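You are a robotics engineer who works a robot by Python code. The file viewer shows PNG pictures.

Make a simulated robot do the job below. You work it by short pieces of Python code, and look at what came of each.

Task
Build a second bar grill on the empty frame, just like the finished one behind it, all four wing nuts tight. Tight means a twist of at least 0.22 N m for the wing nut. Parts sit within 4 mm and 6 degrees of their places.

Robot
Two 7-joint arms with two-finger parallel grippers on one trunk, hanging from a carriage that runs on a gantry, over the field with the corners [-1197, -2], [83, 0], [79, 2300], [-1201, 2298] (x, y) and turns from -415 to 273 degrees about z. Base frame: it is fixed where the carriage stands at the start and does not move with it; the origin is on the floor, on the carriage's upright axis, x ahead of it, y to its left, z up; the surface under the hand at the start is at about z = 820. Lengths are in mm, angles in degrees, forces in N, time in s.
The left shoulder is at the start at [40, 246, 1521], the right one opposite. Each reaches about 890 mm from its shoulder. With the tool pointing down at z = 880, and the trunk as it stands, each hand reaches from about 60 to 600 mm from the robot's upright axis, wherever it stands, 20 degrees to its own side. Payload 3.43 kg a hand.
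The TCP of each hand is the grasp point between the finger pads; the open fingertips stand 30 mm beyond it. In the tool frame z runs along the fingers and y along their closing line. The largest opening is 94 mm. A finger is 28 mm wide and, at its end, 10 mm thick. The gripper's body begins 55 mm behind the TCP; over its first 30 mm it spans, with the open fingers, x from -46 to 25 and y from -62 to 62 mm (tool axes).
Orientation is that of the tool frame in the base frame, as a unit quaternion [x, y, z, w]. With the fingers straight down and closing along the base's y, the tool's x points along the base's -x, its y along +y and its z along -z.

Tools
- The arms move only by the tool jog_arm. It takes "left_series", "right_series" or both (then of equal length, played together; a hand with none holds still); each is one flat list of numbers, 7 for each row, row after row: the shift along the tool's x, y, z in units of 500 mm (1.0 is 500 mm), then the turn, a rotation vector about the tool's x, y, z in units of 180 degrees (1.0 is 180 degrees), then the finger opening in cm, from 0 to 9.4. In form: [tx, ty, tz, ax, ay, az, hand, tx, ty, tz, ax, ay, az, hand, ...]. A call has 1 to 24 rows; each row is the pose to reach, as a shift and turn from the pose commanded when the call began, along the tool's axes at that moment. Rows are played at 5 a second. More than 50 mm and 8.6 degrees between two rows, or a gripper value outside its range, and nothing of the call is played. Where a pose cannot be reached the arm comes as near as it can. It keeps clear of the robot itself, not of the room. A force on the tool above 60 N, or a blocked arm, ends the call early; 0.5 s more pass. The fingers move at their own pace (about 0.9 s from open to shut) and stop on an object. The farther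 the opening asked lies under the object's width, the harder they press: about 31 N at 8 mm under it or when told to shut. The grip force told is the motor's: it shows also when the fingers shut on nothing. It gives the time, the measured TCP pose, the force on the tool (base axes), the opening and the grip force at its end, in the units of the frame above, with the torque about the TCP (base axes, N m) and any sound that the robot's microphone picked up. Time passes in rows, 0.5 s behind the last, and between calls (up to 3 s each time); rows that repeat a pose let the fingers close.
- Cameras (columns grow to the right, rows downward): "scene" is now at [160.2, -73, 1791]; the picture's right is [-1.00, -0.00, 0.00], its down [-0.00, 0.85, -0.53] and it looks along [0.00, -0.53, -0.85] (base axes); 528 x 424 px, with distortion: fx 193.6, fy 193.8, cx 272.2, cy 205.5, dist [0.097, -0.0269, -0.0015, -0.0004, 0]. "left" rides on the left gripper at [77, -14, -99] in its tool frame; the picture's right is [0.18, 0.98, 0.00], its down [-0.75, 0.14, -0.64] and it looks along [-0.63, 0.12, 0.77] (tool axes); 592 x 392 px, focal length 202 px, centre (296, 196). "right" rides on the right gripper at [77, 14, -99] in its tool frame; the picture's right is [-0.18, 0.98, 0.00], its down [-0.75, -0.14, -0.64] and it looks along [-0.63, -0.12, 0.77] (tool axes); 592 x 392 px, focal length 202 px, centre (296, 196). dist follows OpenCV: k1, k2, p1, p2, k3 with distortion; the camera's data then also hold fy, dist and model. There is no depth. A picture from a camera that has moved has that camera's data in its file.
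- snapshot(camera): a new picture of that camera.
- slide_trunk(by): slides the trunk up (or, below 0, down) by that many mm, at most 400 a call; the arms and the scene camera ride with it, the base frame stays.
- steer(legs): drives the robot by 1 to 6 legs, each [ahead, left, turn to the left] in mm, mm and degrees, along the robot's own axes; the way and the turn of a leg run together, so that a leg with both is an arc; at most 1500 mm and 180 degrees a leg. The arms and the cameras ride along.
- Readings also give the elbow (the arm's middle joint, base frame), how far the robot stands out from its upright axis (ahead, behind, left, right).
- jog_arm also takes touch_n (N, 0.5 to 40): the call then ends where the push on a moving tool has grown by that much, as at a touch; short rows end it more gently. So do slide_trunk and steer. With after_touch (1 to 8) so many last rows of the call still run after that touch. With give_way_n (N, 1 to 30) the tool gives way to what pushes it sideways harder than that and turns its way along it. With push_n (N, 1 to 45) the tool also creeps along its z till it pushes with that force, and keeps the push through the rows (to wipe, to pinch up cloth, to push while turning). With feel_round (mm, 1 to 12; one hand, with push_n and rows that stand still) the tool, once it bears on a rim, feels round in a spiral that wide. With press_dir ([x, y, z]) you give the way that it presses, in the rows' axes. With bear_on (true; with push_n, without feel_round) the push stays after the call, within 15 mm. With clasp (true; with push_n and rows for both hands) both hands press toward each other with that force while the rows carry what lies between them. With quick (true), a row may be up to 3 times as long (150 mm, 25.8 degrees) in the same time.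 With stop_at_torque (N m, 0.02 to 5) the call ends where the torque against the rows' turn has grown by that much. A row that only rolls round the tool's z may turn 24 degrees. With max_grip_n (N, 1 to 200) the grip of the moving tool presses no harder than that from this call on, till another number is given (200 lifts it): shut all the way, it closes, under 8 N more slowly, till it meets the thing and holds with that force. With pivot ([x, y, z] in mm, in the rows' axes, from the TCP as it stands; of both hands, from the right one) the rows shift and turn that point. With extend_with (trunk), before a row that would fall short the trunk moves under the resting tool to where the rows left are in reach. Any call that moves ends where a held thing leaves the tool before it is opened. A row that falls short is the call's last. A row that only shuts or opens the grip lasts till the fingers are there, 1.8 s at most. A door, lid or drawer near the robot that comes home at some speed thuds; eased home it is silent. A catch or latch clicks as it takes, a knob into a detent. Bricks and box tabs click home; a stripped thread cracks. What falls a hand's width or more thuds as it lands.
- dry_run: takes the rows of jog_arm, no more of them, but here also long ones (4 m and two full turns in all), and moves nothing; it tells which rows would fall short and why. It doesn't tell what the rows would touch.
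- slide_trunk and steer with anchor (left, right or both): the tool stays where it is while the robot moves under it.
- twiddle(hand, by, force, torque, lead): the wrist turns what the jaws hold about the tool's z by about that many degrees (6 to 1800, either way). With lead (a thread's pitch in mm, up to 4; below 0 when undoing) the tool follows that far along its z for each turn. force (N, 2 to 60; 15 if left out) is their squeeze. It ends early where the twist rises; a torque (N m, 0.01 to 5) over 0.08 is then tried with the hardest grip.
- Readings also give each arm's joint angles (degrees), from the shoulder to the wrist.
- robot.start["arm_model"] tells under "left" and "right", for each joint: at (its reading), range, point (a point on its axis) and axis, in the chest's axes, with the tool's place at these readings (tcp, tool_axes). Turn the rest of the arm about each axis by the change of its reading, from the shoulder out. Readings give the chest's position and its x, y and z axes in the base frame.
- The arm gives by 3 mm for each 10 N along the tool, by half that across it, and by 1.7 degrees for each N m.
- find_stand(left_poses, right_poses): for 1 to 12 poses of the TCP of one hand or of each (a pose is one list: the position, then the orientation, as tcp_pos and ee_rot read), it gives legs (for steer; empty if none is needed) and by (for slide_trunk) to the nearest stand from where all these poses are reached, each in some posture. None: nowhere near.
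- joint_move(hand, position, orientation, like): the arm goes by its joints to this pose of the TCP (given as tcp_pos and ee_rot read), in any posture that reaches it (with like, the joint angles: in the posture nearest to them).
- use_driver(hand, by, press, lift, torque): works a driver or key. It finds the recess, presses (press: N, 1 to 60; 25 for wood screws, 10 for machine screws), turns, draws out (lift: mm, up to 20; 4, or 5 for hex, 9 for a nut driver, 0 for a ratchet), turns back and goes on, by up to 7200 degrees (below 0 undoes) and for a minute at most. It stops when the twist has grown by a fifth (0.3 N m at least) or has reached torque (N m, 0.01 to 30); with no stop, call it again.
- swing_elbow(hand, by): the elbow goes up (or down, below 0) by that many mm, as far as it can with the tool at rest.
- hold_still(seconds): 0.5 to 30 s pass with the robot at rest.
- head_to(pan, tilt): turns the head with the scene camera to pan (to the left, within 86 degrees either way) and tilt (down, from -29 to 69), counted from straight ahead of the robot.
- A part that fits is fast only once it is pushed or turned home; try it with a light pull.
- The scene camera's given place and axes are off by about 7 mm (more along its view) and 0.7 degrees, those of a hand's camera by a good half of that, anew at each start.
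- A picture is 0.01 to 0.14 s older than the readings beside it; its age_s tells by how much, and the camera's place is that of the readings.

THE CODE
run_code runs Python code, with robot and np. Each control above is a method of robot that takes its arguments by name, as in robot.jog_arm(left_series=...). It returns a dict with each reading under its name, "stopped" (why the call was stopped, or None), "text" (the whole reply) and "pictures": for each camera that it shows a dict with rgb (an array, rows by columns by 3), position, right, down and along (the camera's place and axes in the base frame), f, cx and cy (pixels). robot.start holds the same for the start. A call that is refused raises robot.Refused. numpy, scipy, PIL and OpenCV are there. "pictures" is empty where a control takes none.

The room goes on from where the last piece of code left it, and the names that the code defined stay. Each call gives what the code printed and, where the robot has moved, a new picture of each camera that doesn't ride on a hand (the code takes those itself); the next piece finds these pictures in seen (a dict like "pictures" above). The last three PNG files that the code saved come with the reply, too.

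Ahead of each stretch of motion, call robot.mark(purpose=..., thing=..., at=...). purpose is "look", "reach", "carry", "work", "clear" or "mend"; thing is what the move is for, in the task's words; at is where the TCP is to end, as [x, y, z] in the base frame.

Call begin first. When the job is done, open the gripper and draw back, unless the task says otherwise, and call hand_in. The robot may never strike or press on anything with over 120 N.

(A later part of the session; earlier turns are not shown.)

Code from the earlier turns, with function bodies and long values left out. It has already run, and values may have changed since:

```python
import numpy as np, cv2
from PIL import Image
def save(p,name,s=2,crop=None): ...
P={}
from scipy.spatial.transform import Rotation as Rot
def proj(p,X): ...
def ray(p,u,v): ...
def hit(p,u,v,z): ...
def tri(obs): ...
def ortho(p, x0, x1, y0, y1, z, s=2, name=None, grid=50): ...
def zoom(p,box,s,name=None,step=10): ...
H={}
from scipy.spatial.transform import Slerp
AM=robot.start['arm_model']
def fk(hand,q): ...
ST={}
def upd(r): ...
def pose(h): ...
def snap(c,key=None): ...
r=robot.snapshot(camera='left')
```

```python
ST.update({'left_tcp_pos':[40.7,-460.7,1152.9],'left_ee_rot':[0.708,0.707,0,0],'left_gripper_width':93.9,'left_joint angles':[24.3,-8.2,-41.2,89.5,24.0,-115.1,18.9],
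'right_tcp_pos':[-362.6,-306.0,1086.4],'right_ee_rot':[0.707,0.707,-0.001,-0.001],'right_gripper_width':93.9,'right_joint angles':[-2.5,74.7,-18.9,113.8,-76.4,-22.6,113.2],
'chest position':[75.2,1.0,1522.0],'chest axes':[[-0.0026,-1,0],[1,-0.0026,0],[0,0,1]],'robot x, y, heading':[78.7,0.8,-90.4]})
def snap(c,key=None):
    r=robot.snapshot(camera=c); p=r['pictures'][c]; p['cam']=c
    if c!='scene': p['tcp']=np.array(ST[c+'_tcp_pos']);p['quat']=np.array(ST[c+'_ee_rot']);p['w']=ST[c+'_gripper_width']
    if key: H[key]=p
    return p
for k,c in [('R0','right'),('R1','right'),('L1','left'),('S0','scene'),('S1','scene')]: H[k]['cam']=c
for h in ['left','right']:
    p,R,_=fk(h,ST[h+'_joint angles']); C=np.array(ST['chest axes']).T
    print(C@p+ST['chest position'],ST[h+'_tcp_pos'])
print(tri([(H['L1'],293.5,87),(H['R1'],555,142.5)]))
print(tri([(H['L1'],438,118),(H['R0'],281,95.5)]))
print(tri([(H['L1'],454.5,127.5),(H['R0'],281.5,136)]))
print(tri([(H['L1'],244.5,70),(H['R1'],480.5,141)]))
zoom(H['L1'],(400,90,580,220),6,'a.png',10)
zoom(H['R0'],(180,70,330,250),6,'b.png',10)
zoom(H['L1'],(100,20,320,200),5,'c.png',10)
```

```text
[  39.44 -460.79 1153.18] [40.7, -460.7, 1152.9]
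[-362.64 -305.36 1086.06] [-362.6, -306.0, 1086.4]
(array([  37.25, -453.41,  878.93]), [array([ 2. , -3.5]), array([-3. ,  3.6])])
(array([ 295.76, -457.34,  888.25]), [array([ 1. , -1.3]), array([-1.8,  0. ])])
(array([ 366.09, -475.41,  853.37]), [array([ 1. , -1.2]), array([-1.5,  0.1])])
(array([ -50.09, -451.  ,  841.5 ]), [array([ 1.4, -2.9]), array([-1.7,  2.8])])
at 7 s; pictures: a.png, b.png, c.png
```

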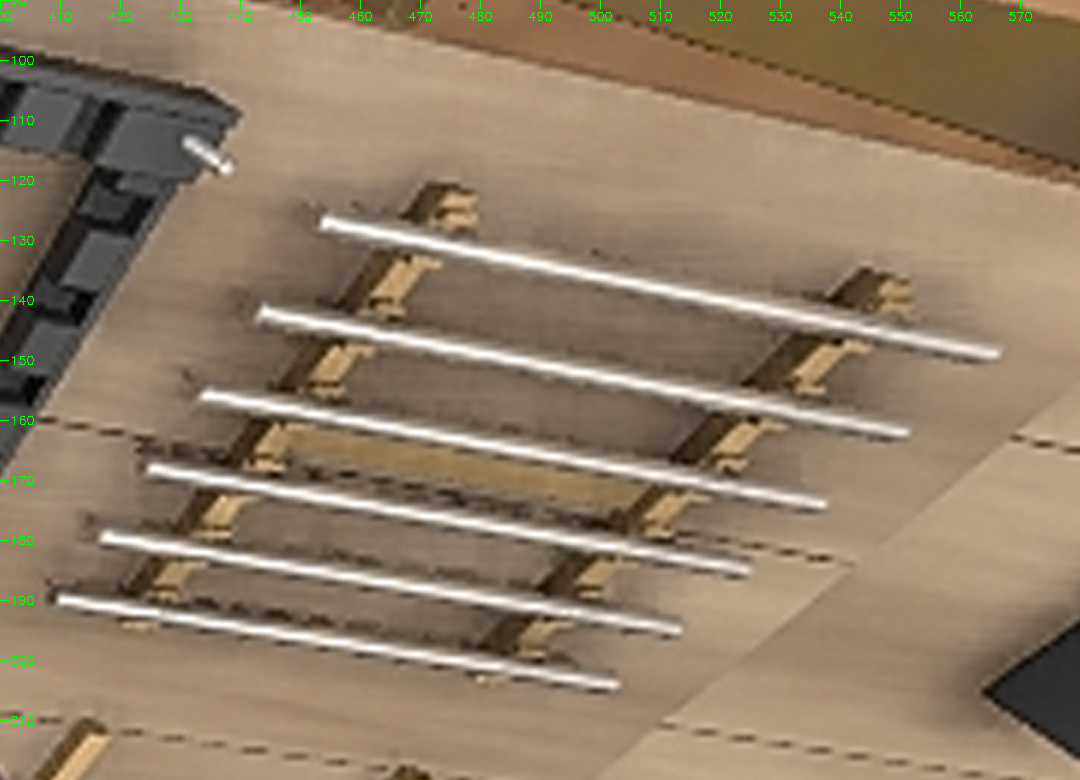

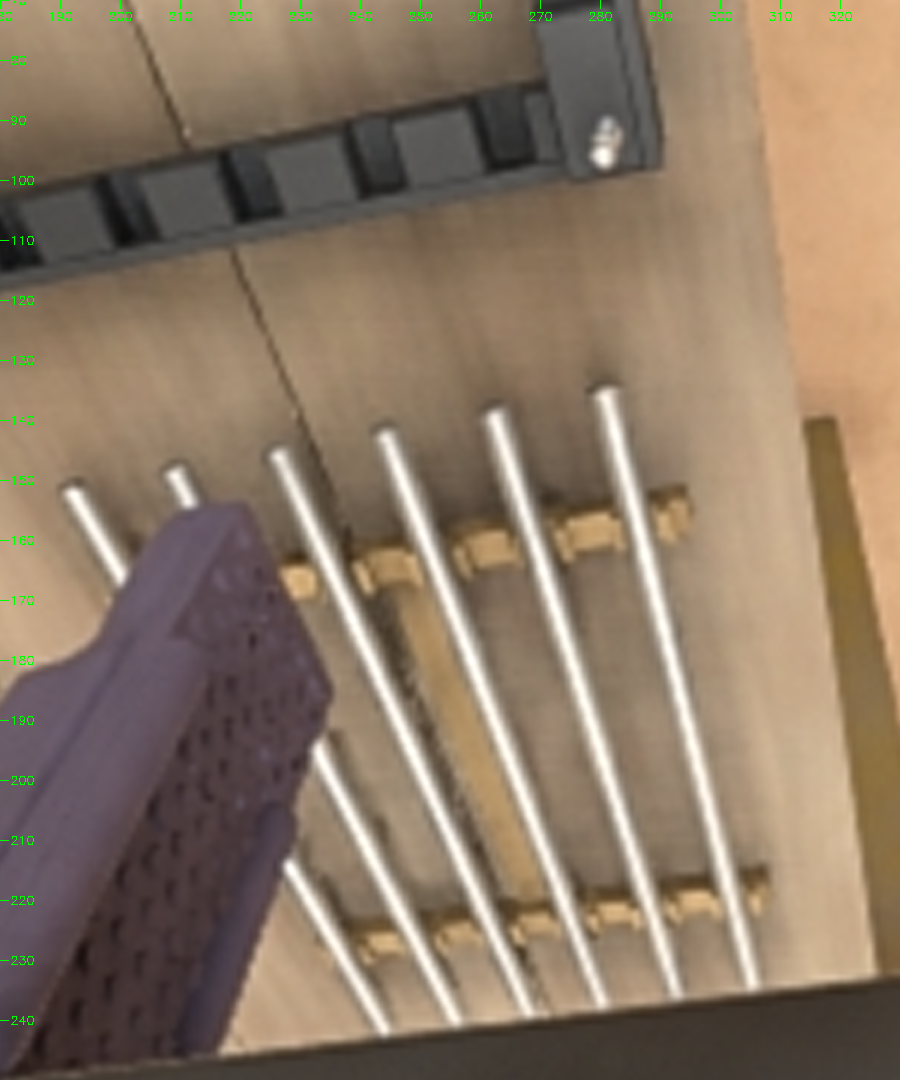

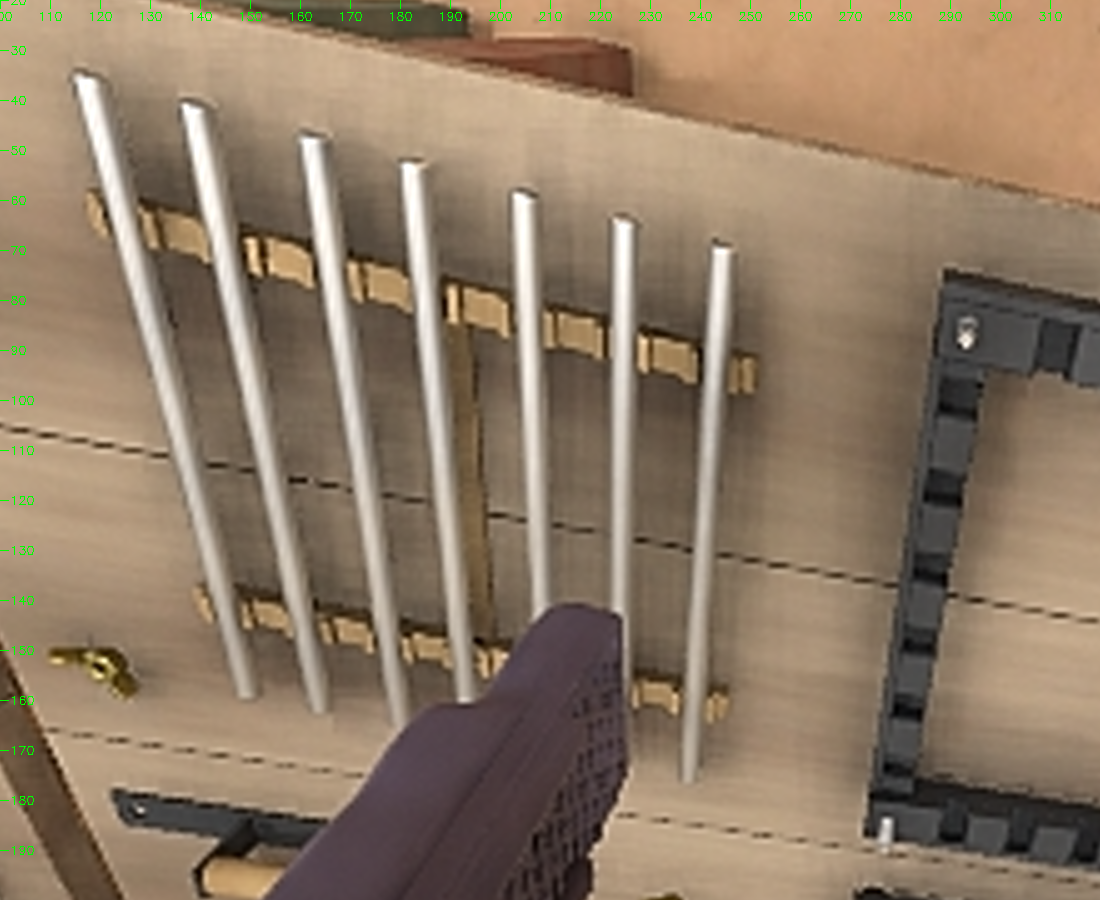

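```python
def Rz_tool(ang):
    # tool pointing down, its x axis at 'ang' degrees from the base's +x
    return Rot.from_euler('z',ang,degrees=True)*Rot.from_quat([1,0,0,0])
def yaw_of(R):
    x=R.apply([1,0,0]); return np.degrees(np.arctan2(x[1],x[0]))
def plan(p0,R0,w0,wps,acc=500.,om=38.):
    # wps: dicts p,R,w,v,b(blend radius at that point). returns list of (p,R,w) at 5 Hz
    Ps=[np.array(p0,float)];Rs=[R0];Ws=[w0];Vs=[];Bs=[0]
    for w in wps:
        Ps.append(np.array(w.get('p',Ps[-1]),float));Rs.append(w.get('R',Rs[-1]));Ws.append(w.get('w',Ws[-1]));Vs.append(w.get('v',200.));Bs.append(w.get('b',0))
    n=len(wps); L=[np.linalg.norm(Ps[i+1]-Ps[i]) for i in range(n)]
    u=np.linspace(0,n,400*n+1); k=np.minimum(u.astype(int),n-1); f=u-k
    PP=np.array(Ps); X=PP[k]+(PP[k+1]-PP[k])*f[:,None]
    for i in range(1,n):
        if Bs[i]>0 and L[i-1]>1e-6 and L[i]>1e-6:
            b0=Bs[i] if np.isscalar(Bs[i]) else Bs[i]
            a=min(b0/L[i-1],0.5 if Bs[i-1]>0 else 0.95); b=min(b0/L[i],0.5 if Bs[i+1]>0 else 0.95)
            m=(u>=i-a)&(u<=i+b); uu=u[m]; t=np.where(uu<i,0.5*(uu-(i-a))/a,0.5+0.5*(uu-i)/b)[:,None]
            A=PP[i]+(PP[i-1]-PP[i])*a; B=PP[i]+(PP[i+1]-PP[i])*b
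            X[m]=(1-t)**2*A+2*t*(1-t)*PP[i]+t*t*B
    RR=Slerp(np.arange(n+1),Rot.concatenate(Rs))(u); W=np.interp(u,np.arange(n+1),Ws)
    dp=np.linalg.norm(np.diff(X,axis=0),axis=1); da=np.degrees((RR[:-1].inv()*RR[1:]).magnitude())
    vm=np.array(Vs)[k[:-1]]
    ds=np.maximum(np.maximum(dp,da*vm/om),1e-6)
    v=np.r_[0,np.minimum(vm[:-1],vm[1:]),0.]
    for i in range(1,n):
        if Bs[i]==0 and L[i-1]>1e-6 and L[i]>1e-6 and (Ps[i]-Ps[i-1])@(Ps[i+1]-Ps[i])/(L[i-1]*L[i])<0.9: v[400*i]=min(v[400*i],15)
    for i in range(1,len(v)): v[i]=min(v[i],np.sqrt(v[i-1]**2+2*acc*ds[i-1]))
    for i in range(len(v)-2,-1,-1): v[i]=min(v[i],np.sqrt(v[i+1]**2+2*acc*ds[i]))
    T=np.r_[0,np.cumsum(2*ds/(v[:-1]+v[1:]))]
    N=max(1,int(np.ceil(T[-1]/0.2-1e-6))); ts=np.arange(1,N+1)*T[-1]/N
    us=np.clip(np.interp(ts,T,u),0,n)
    Xs=np.stack([np.interp(us,u,X[:,j]) for j in range(3)],1); Ro=Slerp(np.arange(n+1),Rot.concatenate(Rs))(us)
    return [(Xs[i],Ro[i],float(np.interp(us[i],u,W))) for i in range(N)]
def rows(base,seq):
    p0,R0=base; out=[]
    for p,R,w in seq:
        out+=list(R0.inv().apply(p-p0)/500)+list((R0.inv()*R).as_rotvec()/np.pi)+[float(np.clip(w/10,0,9.4))]
    return [float(x) for x in out]
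WC={'left':94.,'right':94.}
LOG=[]
def show(r,hs=('left','right')):
    s=f"t={r.get('time_s')} stopped={r['stopped']}"
    for h in hs:
        R=Rot.from_quat(r[h+'_ee_rot'])
        s+=f"\n {h}: {r[h+'_tcp_pos']} yaw {yaw_of(R):.2f} zax {np.round(R.apply([0,0,1])[:2],3)} F{r[h+'_ft_force']} T{r[h+'_wrist_torque']} w {r[h+'_gripper_width']} g {r[h+'_gripper_force']} q{r[h+'_joint angles']} el{r[h+'_elbow']}"
    known=('time_s','left_','right_','trunk travel','robot x','stands out','chest','head pan')
    ex=[l for l in r['text'].split('\n') if not l.startswith(known)]
    if ex: s+='\n  >> '+' | '.join(ex)
    print(s)
def play(seqs,dry=False,quiet=False,bases=None,**kw):
    n=max(len(s) for s in seqs.values())
    seqs={h:list(s)+[s[-1]]*(n-len(s)) for h,s in seqs.items()}
    bases=bases or {h:pose(h) for h in seqs}
    if dry:
        idx=np.unique(np.round(np.linspace(0,n-1,min(n,24))).astype(int))
        r=robot.dry_run(**{h+'_series':rows(bases[h],[s[i] for i in idx]) for h,s in seqs.items()}); print(r['text']); return r
    nc=int(np.ceil(n/24)); cuts=np.round(np.linspace(0,n,nc+1)).astype(int)
    for a,b in zip(cuts[:-1],cuts[1:]):
        r=upd(robot.jog_arm(**{h+'_series':rows(bases[h],s[a:b]) for h,s in seqs.items()},**kw)); LOG.append(r['text'])
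        for h,s in seqs.items(): bases[h]=s[b-1][:2]; WC[h]=s[b-1][2]
        if r['stopped']: break
    if not quiet or r['stopped']: show(r,list(seqs))
    return r
def go(dry=False,quiet=False,hold=0,**a):
    seqs={}
    for h in ('left','right'):
        if h in a:
            w=a.pop(h); seqs[h]=plan(*pose(h),WC[h],w); seqs[h]+=[seqs[h][-1]]*hold
    return play(seqs,dry=dry,quiet=quiet,**a)
r=go(dry=True,left=[dict(p=[500,-475,1000],R=Rz_tool(0),w=24)],right=[dict(p=[-55,-560,1000],R=Rz_tool(90),w=24)])
print(len(plan(*pose('left'),94,[dict(p=[500,-475,1000],R=Rz_tool(0),w=24)])))
```

```text
left hand would fall short: row 2, 3, 4, 5, 6, 7, 8, 9, 10, 11, 12, 13, 14, 15 (row 2: the arm would meet the robot's body; short by 14.0 mm and 3.0 degrees; another posture of the arm reaches the last pose; with extend_with the robot looks for a place from which the rows are in reach)
15
at 7 s; pictures: scene
```

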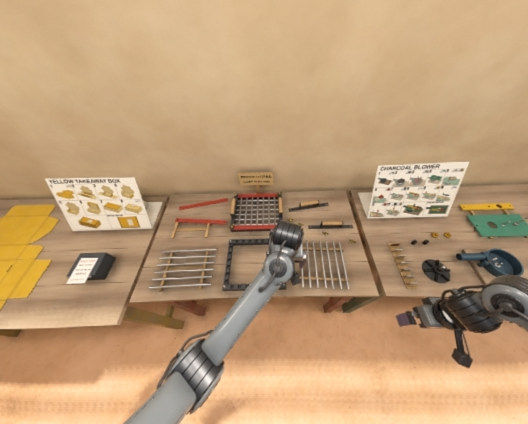

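```python
print('A');r=go(dry=True,left=[dict(p=[500,-475,1000],R=Rz_tool(0),w=24)])
print('B');r=go(dry=True,left=[dict(p=[500,-475,1000],R=Rz_tool(90),w=24)])
print('C');r=go(dry=True,left=[dict(p=[500,-475,1000],R=Rz_tool(180),w=24)])
print('D');r=go(dry=True,left=[dict(p=[150,-490,1050],R=Rz_tool(90),b=40),dict(p=[500,-475,1000],R=Rz_tool(0),w=24)])
print('E');r=go(dry=True,right=[dict(p=[-55,-560,1000],R=Rz_tool(90),w=24)])
```

```text
A
left hand would fall short: row 2, 3, 4, 5, 6, 7, 8, 9, 10, 11, 12, 13, 14, 15 (row 2: the arm would meet the robot's body; short by 14.0 mm and 3.0 degrees; another posture of the arm reaches the last pose; with extend_with the robot looks for a place from which the rows are in reach)
B
every row is in reach
C
every row is in reach
D
every row is in reach
E
every row is in reach
at 7 s; pictures: scene
```

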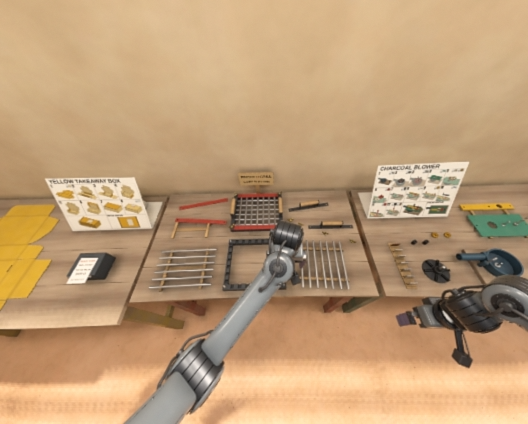

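```python
robot.mark(purpose="reach", thing="first long bar (left hand), first short bar (right hand)", at=[500,-475,1000])
r=go(left=[dict(p=[170,-510,1050],R=Rz_tool(90),w=24)],right=[dict(p=[-270,-470,1050],R=Rz_tool(90),w=24)])
snap('left','L2');snap('right','R2')
r=go(left=[dict(p=[340,-500,1020],R=Rz_tool(45),w=24)],right=[dict(p=[-160,-530,1020],R=Rz_tool(90),w=24)])
snap('left','L3');snap('right','R3')
save(H['L2'],'a.png');save(H['L3'],'b.png');save(H['R3'],'c.png')
```

```text
t=9.2 stopped=None
 left: [170.0, -512.8, 1050.0] yaw 89.84 zax [-0.  0.] F[0.4, 0.5, 0.0] T[0.02, 0.02, 0.0] w 23.4 g 0.1 q[18.1, -4.3, -21.4, 81.2, 16.2, -100.0, 5.6] el[282.6, -173.7, 1208.4]
 right: [-269.6, -469.3, 1047.8] yaw 89.84 zax [0.   0.01] F[0.4, 1.0, -0.2] T[-0.01, -0.03, 0.01] w 23.6 g 0.1 q[52.0, 50.0, -69.3, 83.1, -77.2, -21.6, 116.2] el[-415.0, -234.6, 1382.8]
  >> left joints allow a turn about the tool's z of: [250.0, -220.0] | right joints allow a turn about the tool's z of: [60.0, -300.0]
t=11.2 stopped=None
 left: [340.9, -498.7, 1020.3] yaw 45.18 zax [0. 0.] F[-0.4, -0.5, 0.5] T[0.02, 0.01, -0.02] w 23.4 g 0.1 q[11.2, -0.3, 5.3, 86.2, -9.8, -97.4, -40.1] el[324.4, -137.0, 1195.8]
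 right: [-160.3, -531.2, 1022.6] yaw 89.92 zax [ 0. -0.] F[-0.2, -0.2, -0.2] T[0.0, 0.04, 0.01] w 23.6 g 0.0 q[57.9, 30.2, -75.6, 64.9, -74.6, -23.3, 117.8] el[-315.8, -301.3, 1364.5]
  >> left joints allow a turn about the tool's z of: [190.0, -280.0] | right joints allow a turn about the tool's z of: [60.0, -320.0]
at 11 s; pictures: scene, a.png, b.png, c.png
```

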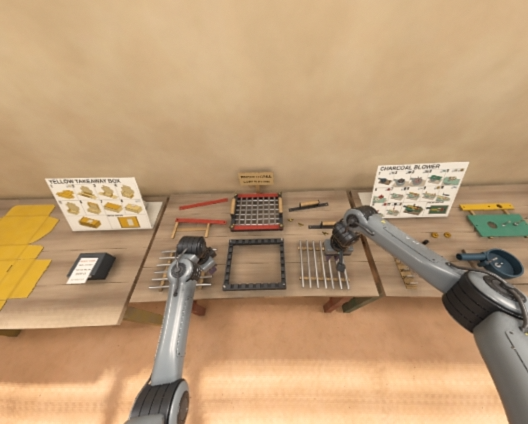

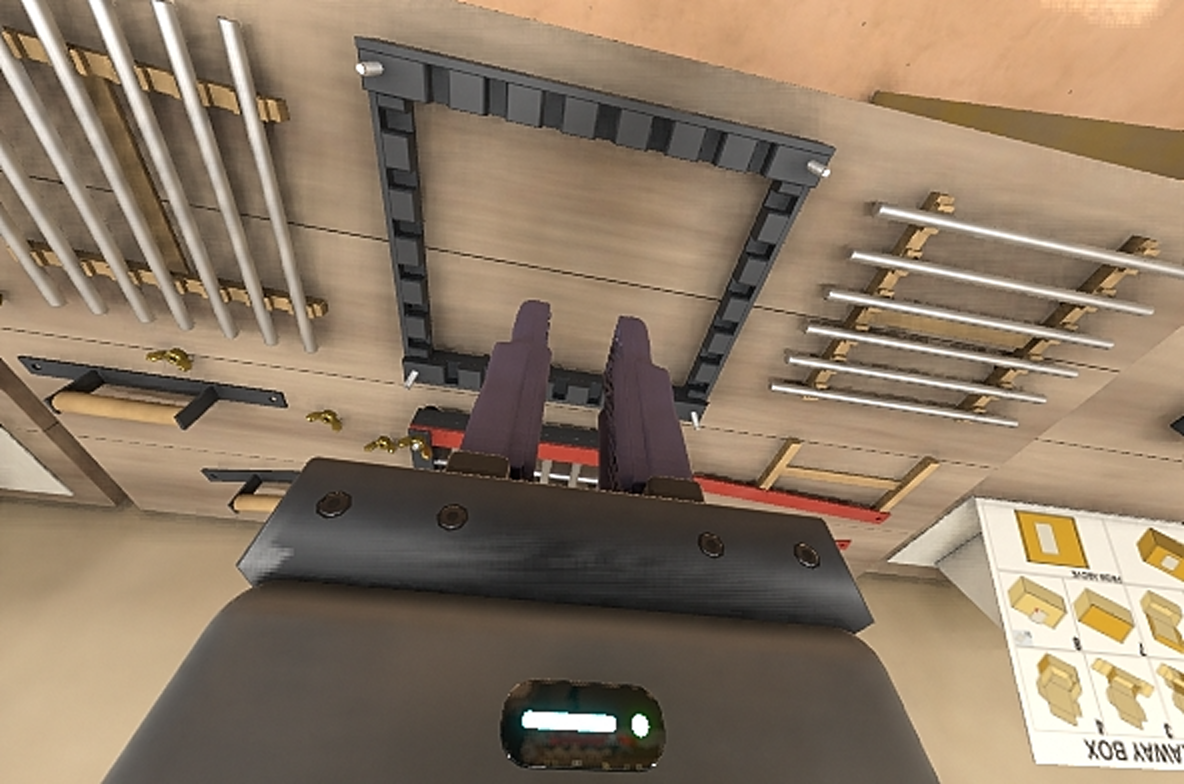

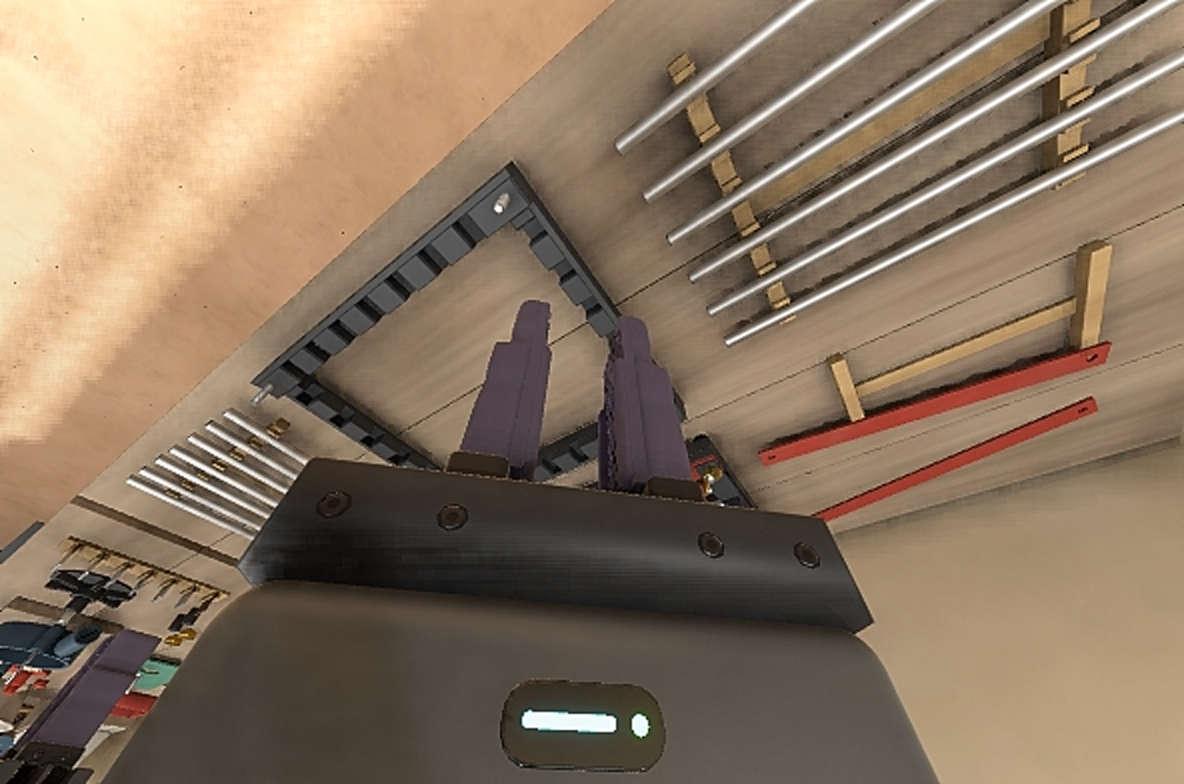

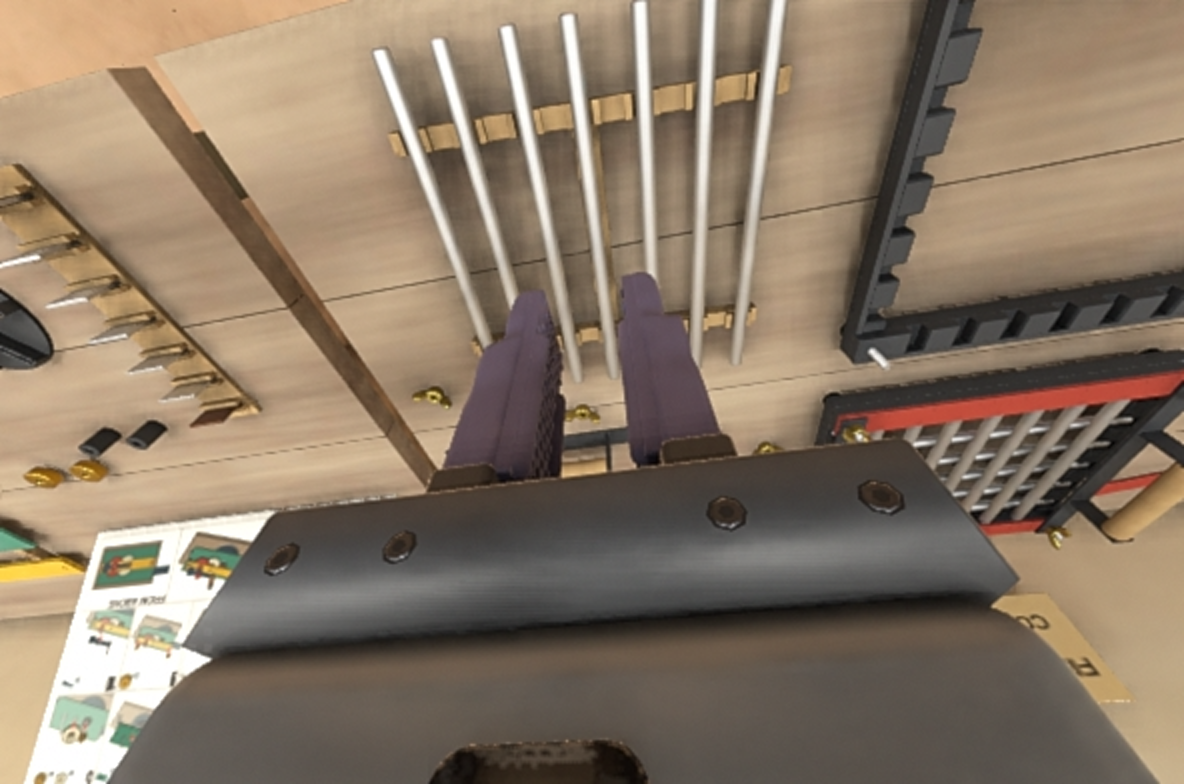

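```python
def mount(p):
    R=Rot.from_quat(p['quat']); return R.inv().apply(p['position']-p['tcp']), R.inv().apply([p['right'],p['down'],p['along']])
snap('scene','S2')
r=go(left=[dict(p=[500,-475,985],R=Rz_tool(0),w=24)],right=[dict(p=[-55,-555,985],R=Rz_tool(90),w=24)])
snap('left','L4');snap('right','R4');snap('scene','S3')
for k in ['L2','L3','L4','R2','R3','R4']:
    a,b=mount(H[k]); print(k,a,np.round(b.ravel()*1000))
save(H['L4'],'a.png');save(H['R4'],'b.png');save(H['R2'],'c.png')
```

```text
t=13.3 stopped=None
 left: [496.6, -474.2, 986.5] yaw -0.00 zax [-0. -0.] F[-0.5, -0.5, 0.3] T[-0.02, 0.03, 0.0] w 23.4 g 0.0 q[13.9, 6.7, 27.7, 75.2, -36.8, -90.8, -81.4] el[373.4, -150.4, 1203.3]
 right: [-55.4, -553.9, 982.8] yaw 89.84 zax [-0.01  0.  ] F[-0.2, -0.5, -0.9] T[-0.02, 0.0, 0.03] w 23.6 g 0.1 q[58.3, 10.5, -78.3, 42.7, -69.0, -24.4, 114.3] el[-203.1, -329.4, 1351.9]
  >> left joints allow a turn about the tool's z of: [160.0, -360.0] | right joints allow a turn about the tool's z of: [210.0, -330.0]
L2 [ 77.79 -16.36 -99.07] [ 183.  983.    2. -754.  142. -641. -631.  116.  767.]
L3 [ 77.48 -16.66 -99.  ] [ 185.  983.    2. -752.  143. -643. -632.  118.  766.]
L4 [ 76.3  -13.2  -98.18] [ 184.  983.    1. -754.  142. -641. -630.  118.  767.]
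R2 [  77.52   14.27 -101.42] [-184.  983.   -1. -754. -142. -641. -631. -117.  767.]
R3 [ 77.74  13.87 -99.88] [-183.  983.   -2. -752. -142. -643. -633. -116.  766.]
R4 [ 78.34  13.72 -99.18] [-183.  983.    1. -752. -140. -644. -633. -118.  765.]
at 13 s; pictures: scene, a.png, b.png, c.png
```

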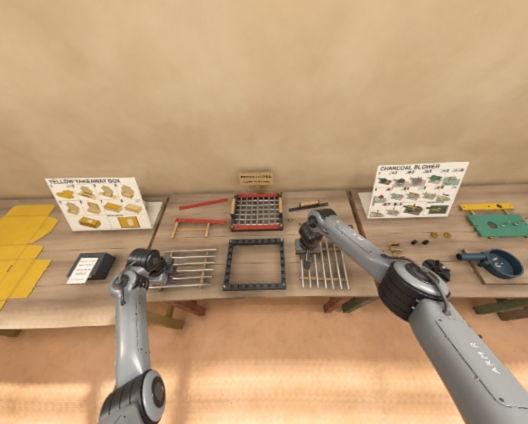

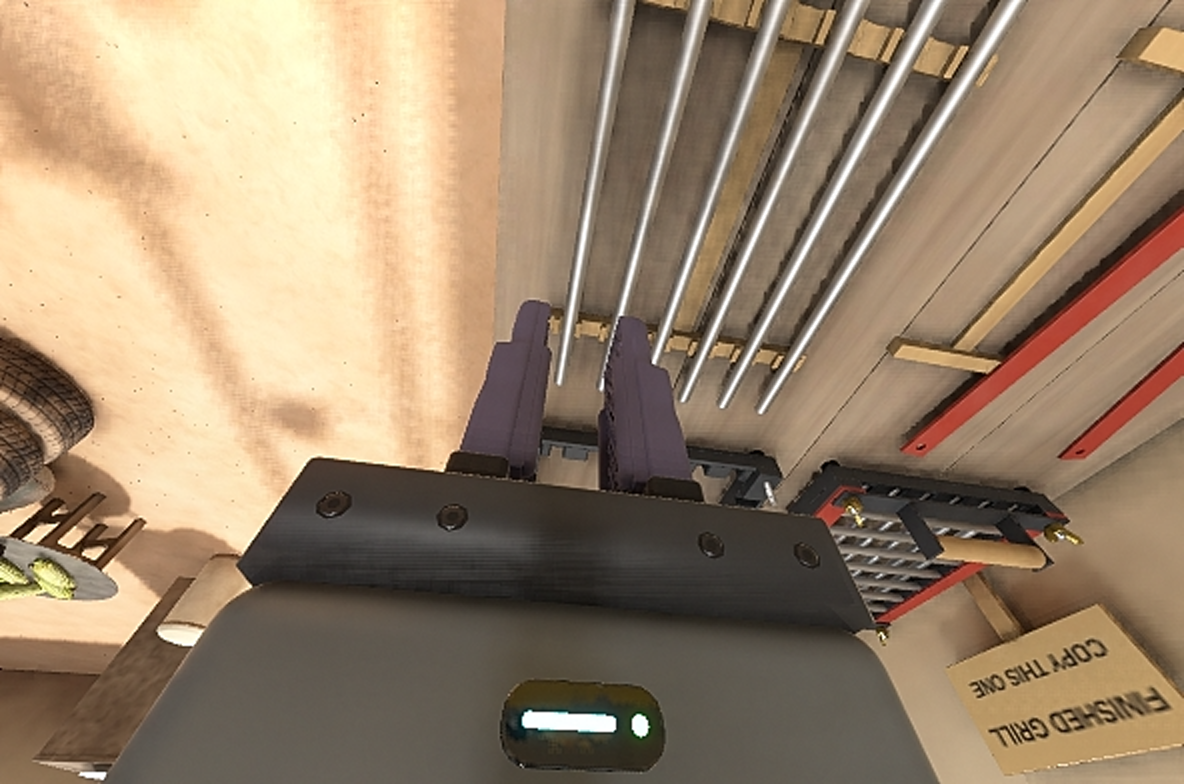

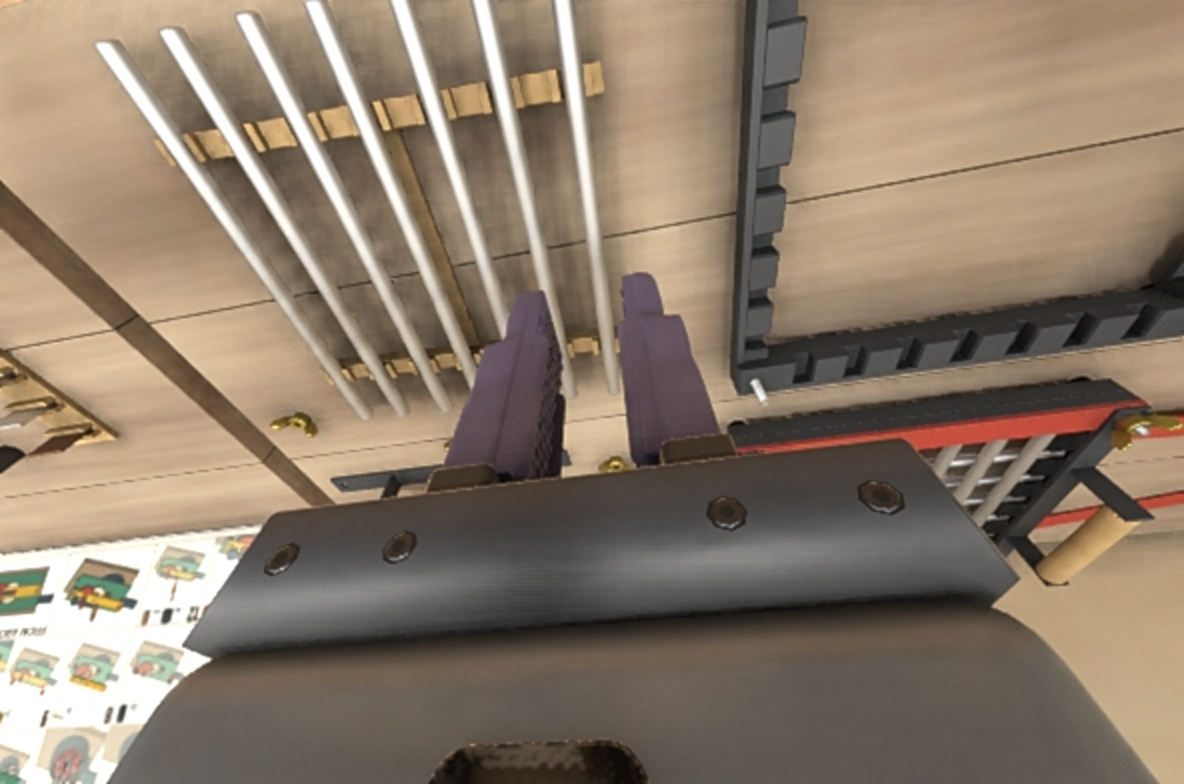

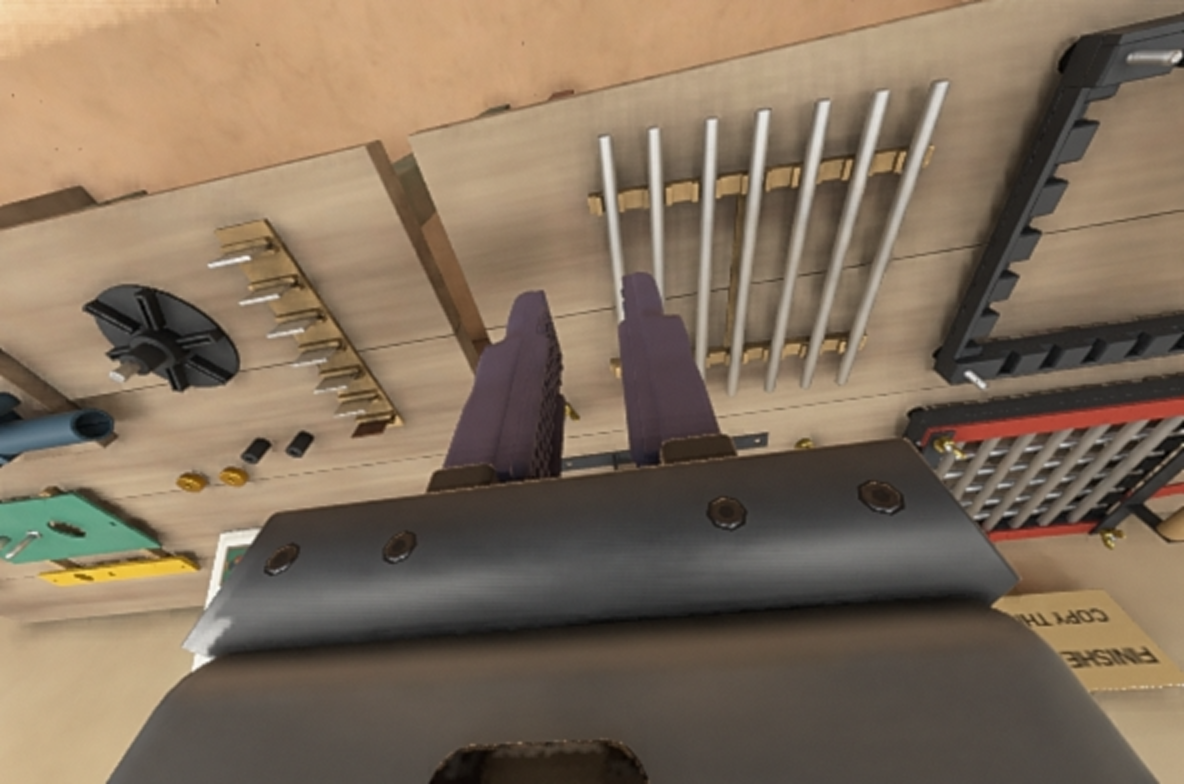

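```python
for t in LOG: print([l for l in t.split('\n') if l.startswith(('chest','robot x','trunk'))])
for k in ['S1','S2','S3']: print(H[k]['position'],np.round(H[k]['right']*1e4),np.round(H[k]['along']*1e4))
for i in range(3):
    for c in ['left','right']:
        p=snap(c); print(c,p['position'],np.round(p['right']*1e4),np.round(p['along']*1e4),p['age_s'])
print(H['L4']['position'],H['R4']['position'])
for h in ['left','right']:
    p,R,_=fk(h,ST[h+'_joint angles']); C=np.array(ST['chest axes']).T
    print(C@p+ST['chest position'],ST[h+'_tcp_pos'])
print(ST['left_ee_rot'],ST['right_ee_rot'])
```

```text
['trunk travel left (down, up): [-675.0, 106.0]', 'robot x, y, heading: [78.6, 0.8, -90.5]', 'chest position: [75.2, 1.0, 1521.8]', 'chest axes: [[-0.0027, -1.0, 0.0], [1.0, -0.0027, 0.0], [0.0, 0.0, 1.0]]']
['trunk travel left (down, up): [-675.0, 106.0]', 'robot x, y, heading: [78.7, 0.8, -90.4]', 'chest position: [75.2, 0.9, 1522.0]', 'chest axes: [[-0.0026, -1.0, 0.0001], [1.0, -0.0026, 0.0], [0.0, 0.0001, 1.0]]']
['trunk travel left (down, up): [-675.0, 106.0]', 'robot x, y, heading: [78.7, 0.8, -90.4]', 'chest position: [75.2, 1.0, 1522.0]', 'chest axes: [[-0.0026, -1.0, 0.0], [1.0, -0.0026, 0.0], [0.0, 0.0, 1.0]]']
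[  74.8 -236.3 1795.4] [-10000.     34.      0.] [  -19. -5730. -8196.]
[  74.8 -236.4 1795.4] [-10000.     33.      0.] [  -19. -5731. -8195.]
[  74.8 -236.3 1795.3] [-10000.     33.      0.] [  -19. -5730. -8196.]
left [ 573.1 -460.8 1084.5] [ 1842. -9829.    10.] [-6317. -1191. -7660.] 0.106
right [ -40.9 -475.6 1081.9] [ 9825. -1862.   -61.] [-1246. -6325. -7645.] 0.081
left [ 573.1 -460.8 1084.5] [ 1842. -9829.    10.] [-6317. -1191. -7660.] 0.106
right [ -40.9 -475.6 1081.9] [ 9825. -1862.   -61.] [-1246. -6325. -7645.] 0.081
left [ 573.1 -460.8 1084.5] [ 1842. -9829.    10.] [-6317. -1191. -7660.] 0.106
right [ -40.9 -475.6 1081.9] [ 9825. -1862.   -61.] [-1246. -6325. -7645.] 0.081
[ 573.1 -460.8 1084.5] [ -40.9 -475.6 1081.9]
[ 496.73 -474.11  986.42] [496.6, -474.2, 986.5]
[ -54.87 -553.12  982.96] [-55.4, -553.9, 982.8]
[1.0, 0.0, -0.001, 0.001] [0.708, 0.706, -0.002, -0.002]
at 13 s; pictures: none, as the robot has not moved
```

```python
r=upd(robot.hold_still(seconds=0.5)); show(r)
for c in ['left','right']:
    p=snap(c); print(c,p['position'],np.round(p['right']*1e4),np.round(p['along']*1e4),p['age_s'],mount(p)[0])
    k=c[0].upper()+'4'
    a=cv2.cvtColor(H[k]['rgb'],cv2.COLOR_RGB2GRAY).astype(np.float32)[:200];b=cv2.cvtColor(p['rgb'],cv2.COLOR_RGB2GRAY).astype(np.float32)[:200]
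    print(cv2.phaseCorrelate(a,b),np.abs(a-b).mean())
```

```text
t=13.8 stopped=None
 left: [496.6, -474.5, 986.3] yaw 0.11 zax [-0. -0.] F[1.5, 0.0, -0.4] T[0.01, 0.02, 0.03] w 23.4 g 0.0 q[13.9, 6.8, 27.6, 75.1, -36.7, -90.7, -81.3] el[375.0, -151.4, 1203.4]
 right: [-55.4, -553.9, 982.8] yaw 89.84 zax [-0.01  0.  ] F[-0.1, 0.1, 0.6] T[0.01, 0.03, -0.01] w 23.6 g 0.0 q[58.3, 10.5, -78.3, 42.6, -69.0, -24.4, 114.3] el[-203.1, -329.4, 1351.9]
left [ 573.1 -461.  1084.4] [ 1858. -9826.     8.] [-6311. -1199. -7663.] 0.084 [ 76.33 -13.15 -98.28]
((0.0408822989227815, 0.16458931017099587), 0.9732501043637594) 9.3656
right [ -40.9 -475.6 1081.9] [ 9825. -1863.   -62.] [-1247. -6324. -7646.] 0.092 [ 78.34  13.72 -99.18]
((0.12949313729984624, 0.11151353675600717), 0.9758443380991618) 19.17169
at 14 s; pictures: scene
```

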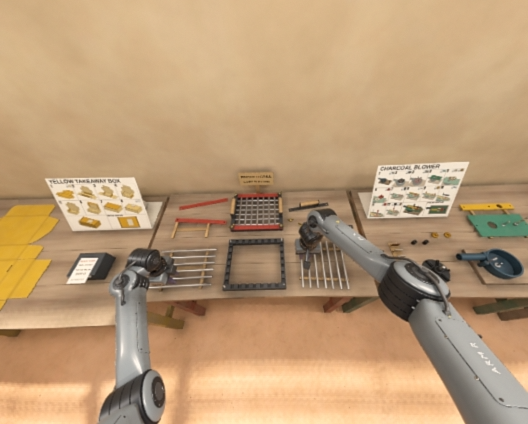

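```python
def gam(im,g=0.6): return (255*(im/255.)**g).astype(np.uint8)
def zg(p,box,s,name,step=10,g=0.6):
    q=dict(p);q['rgb']=gam(p['rgb'],g); return zoom(q,box,s,name,step)
zg(H['L2'],(170,10,300,110),9,'a.png')
zg(H['L2'],(300,40,430,140),9,'b.png')
zg(H['L2'],(185,120,385,225),6.5,'c.png')
```

```text
at 14 s; pictures: a.png, b.png, c.png
```

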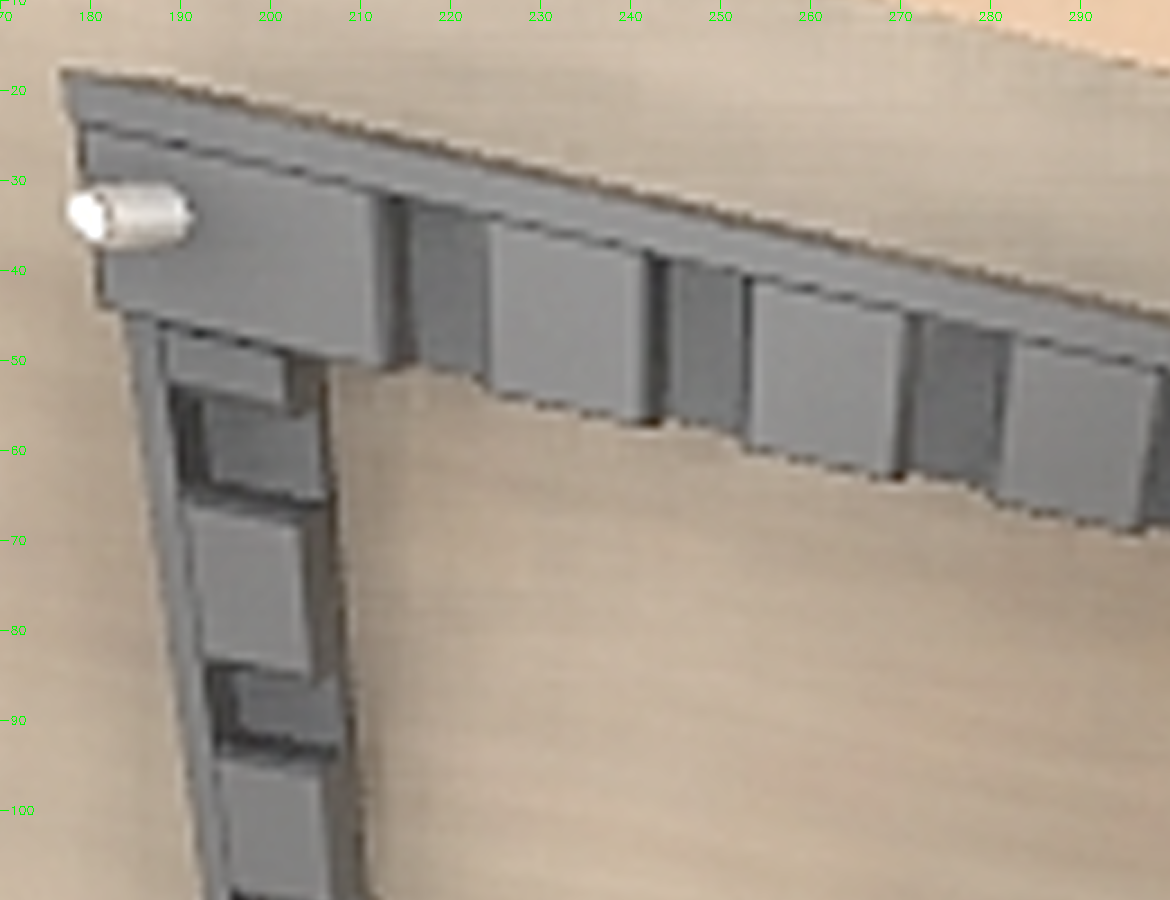

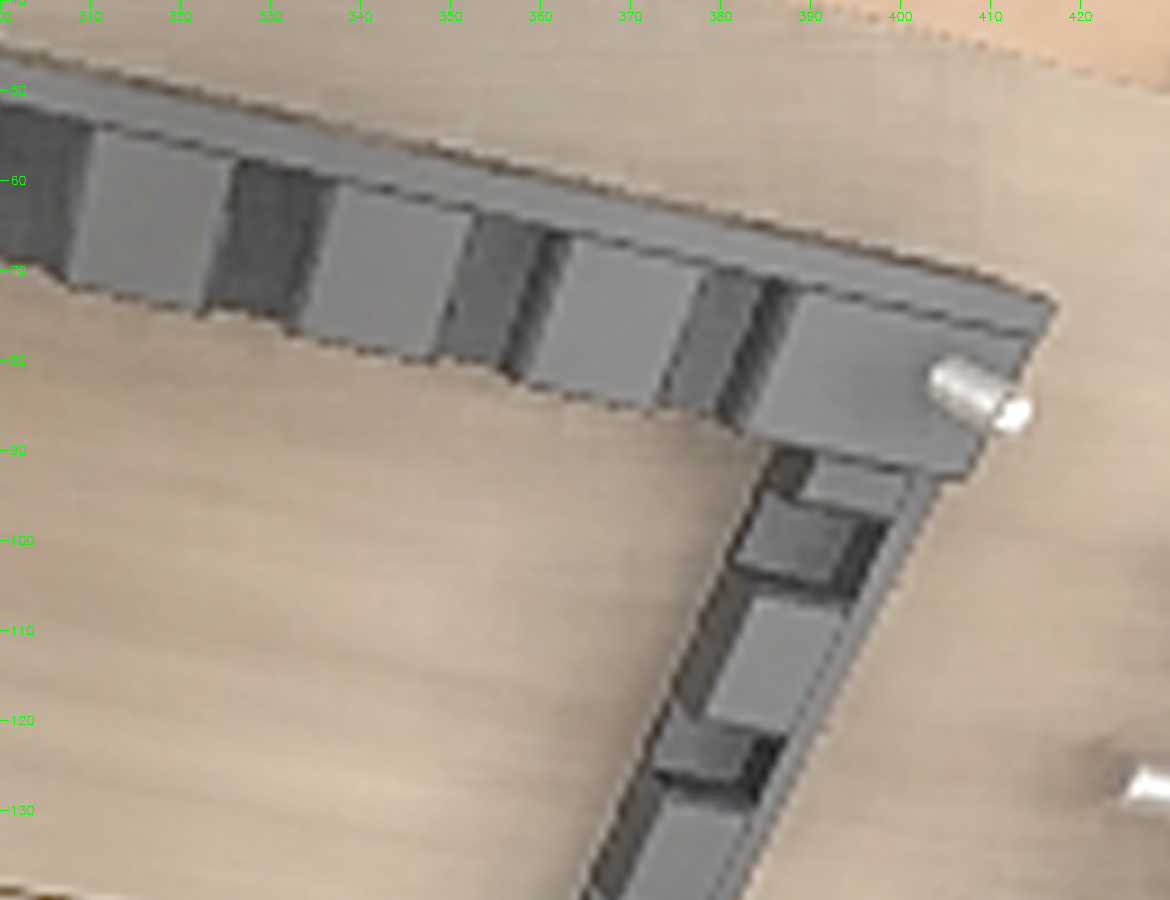

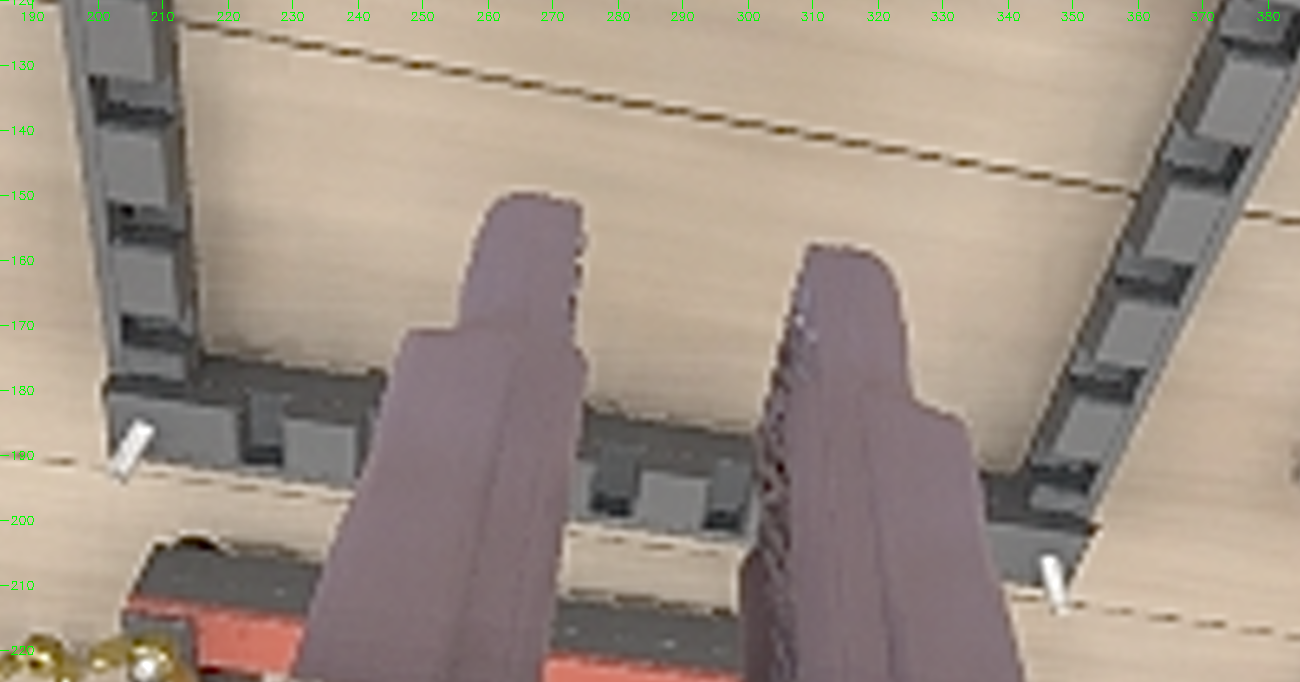

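```python
zg(H['L3'],(200,60,400,190),6.5,'a.png')
zg(H['R4'],(350,0,592,215),5,'b.png')
zg(H['R2'],(400,0,592,235),5,'c.png')
```

```text
at 14 s; pictures: a.png, b.png, c.png
```

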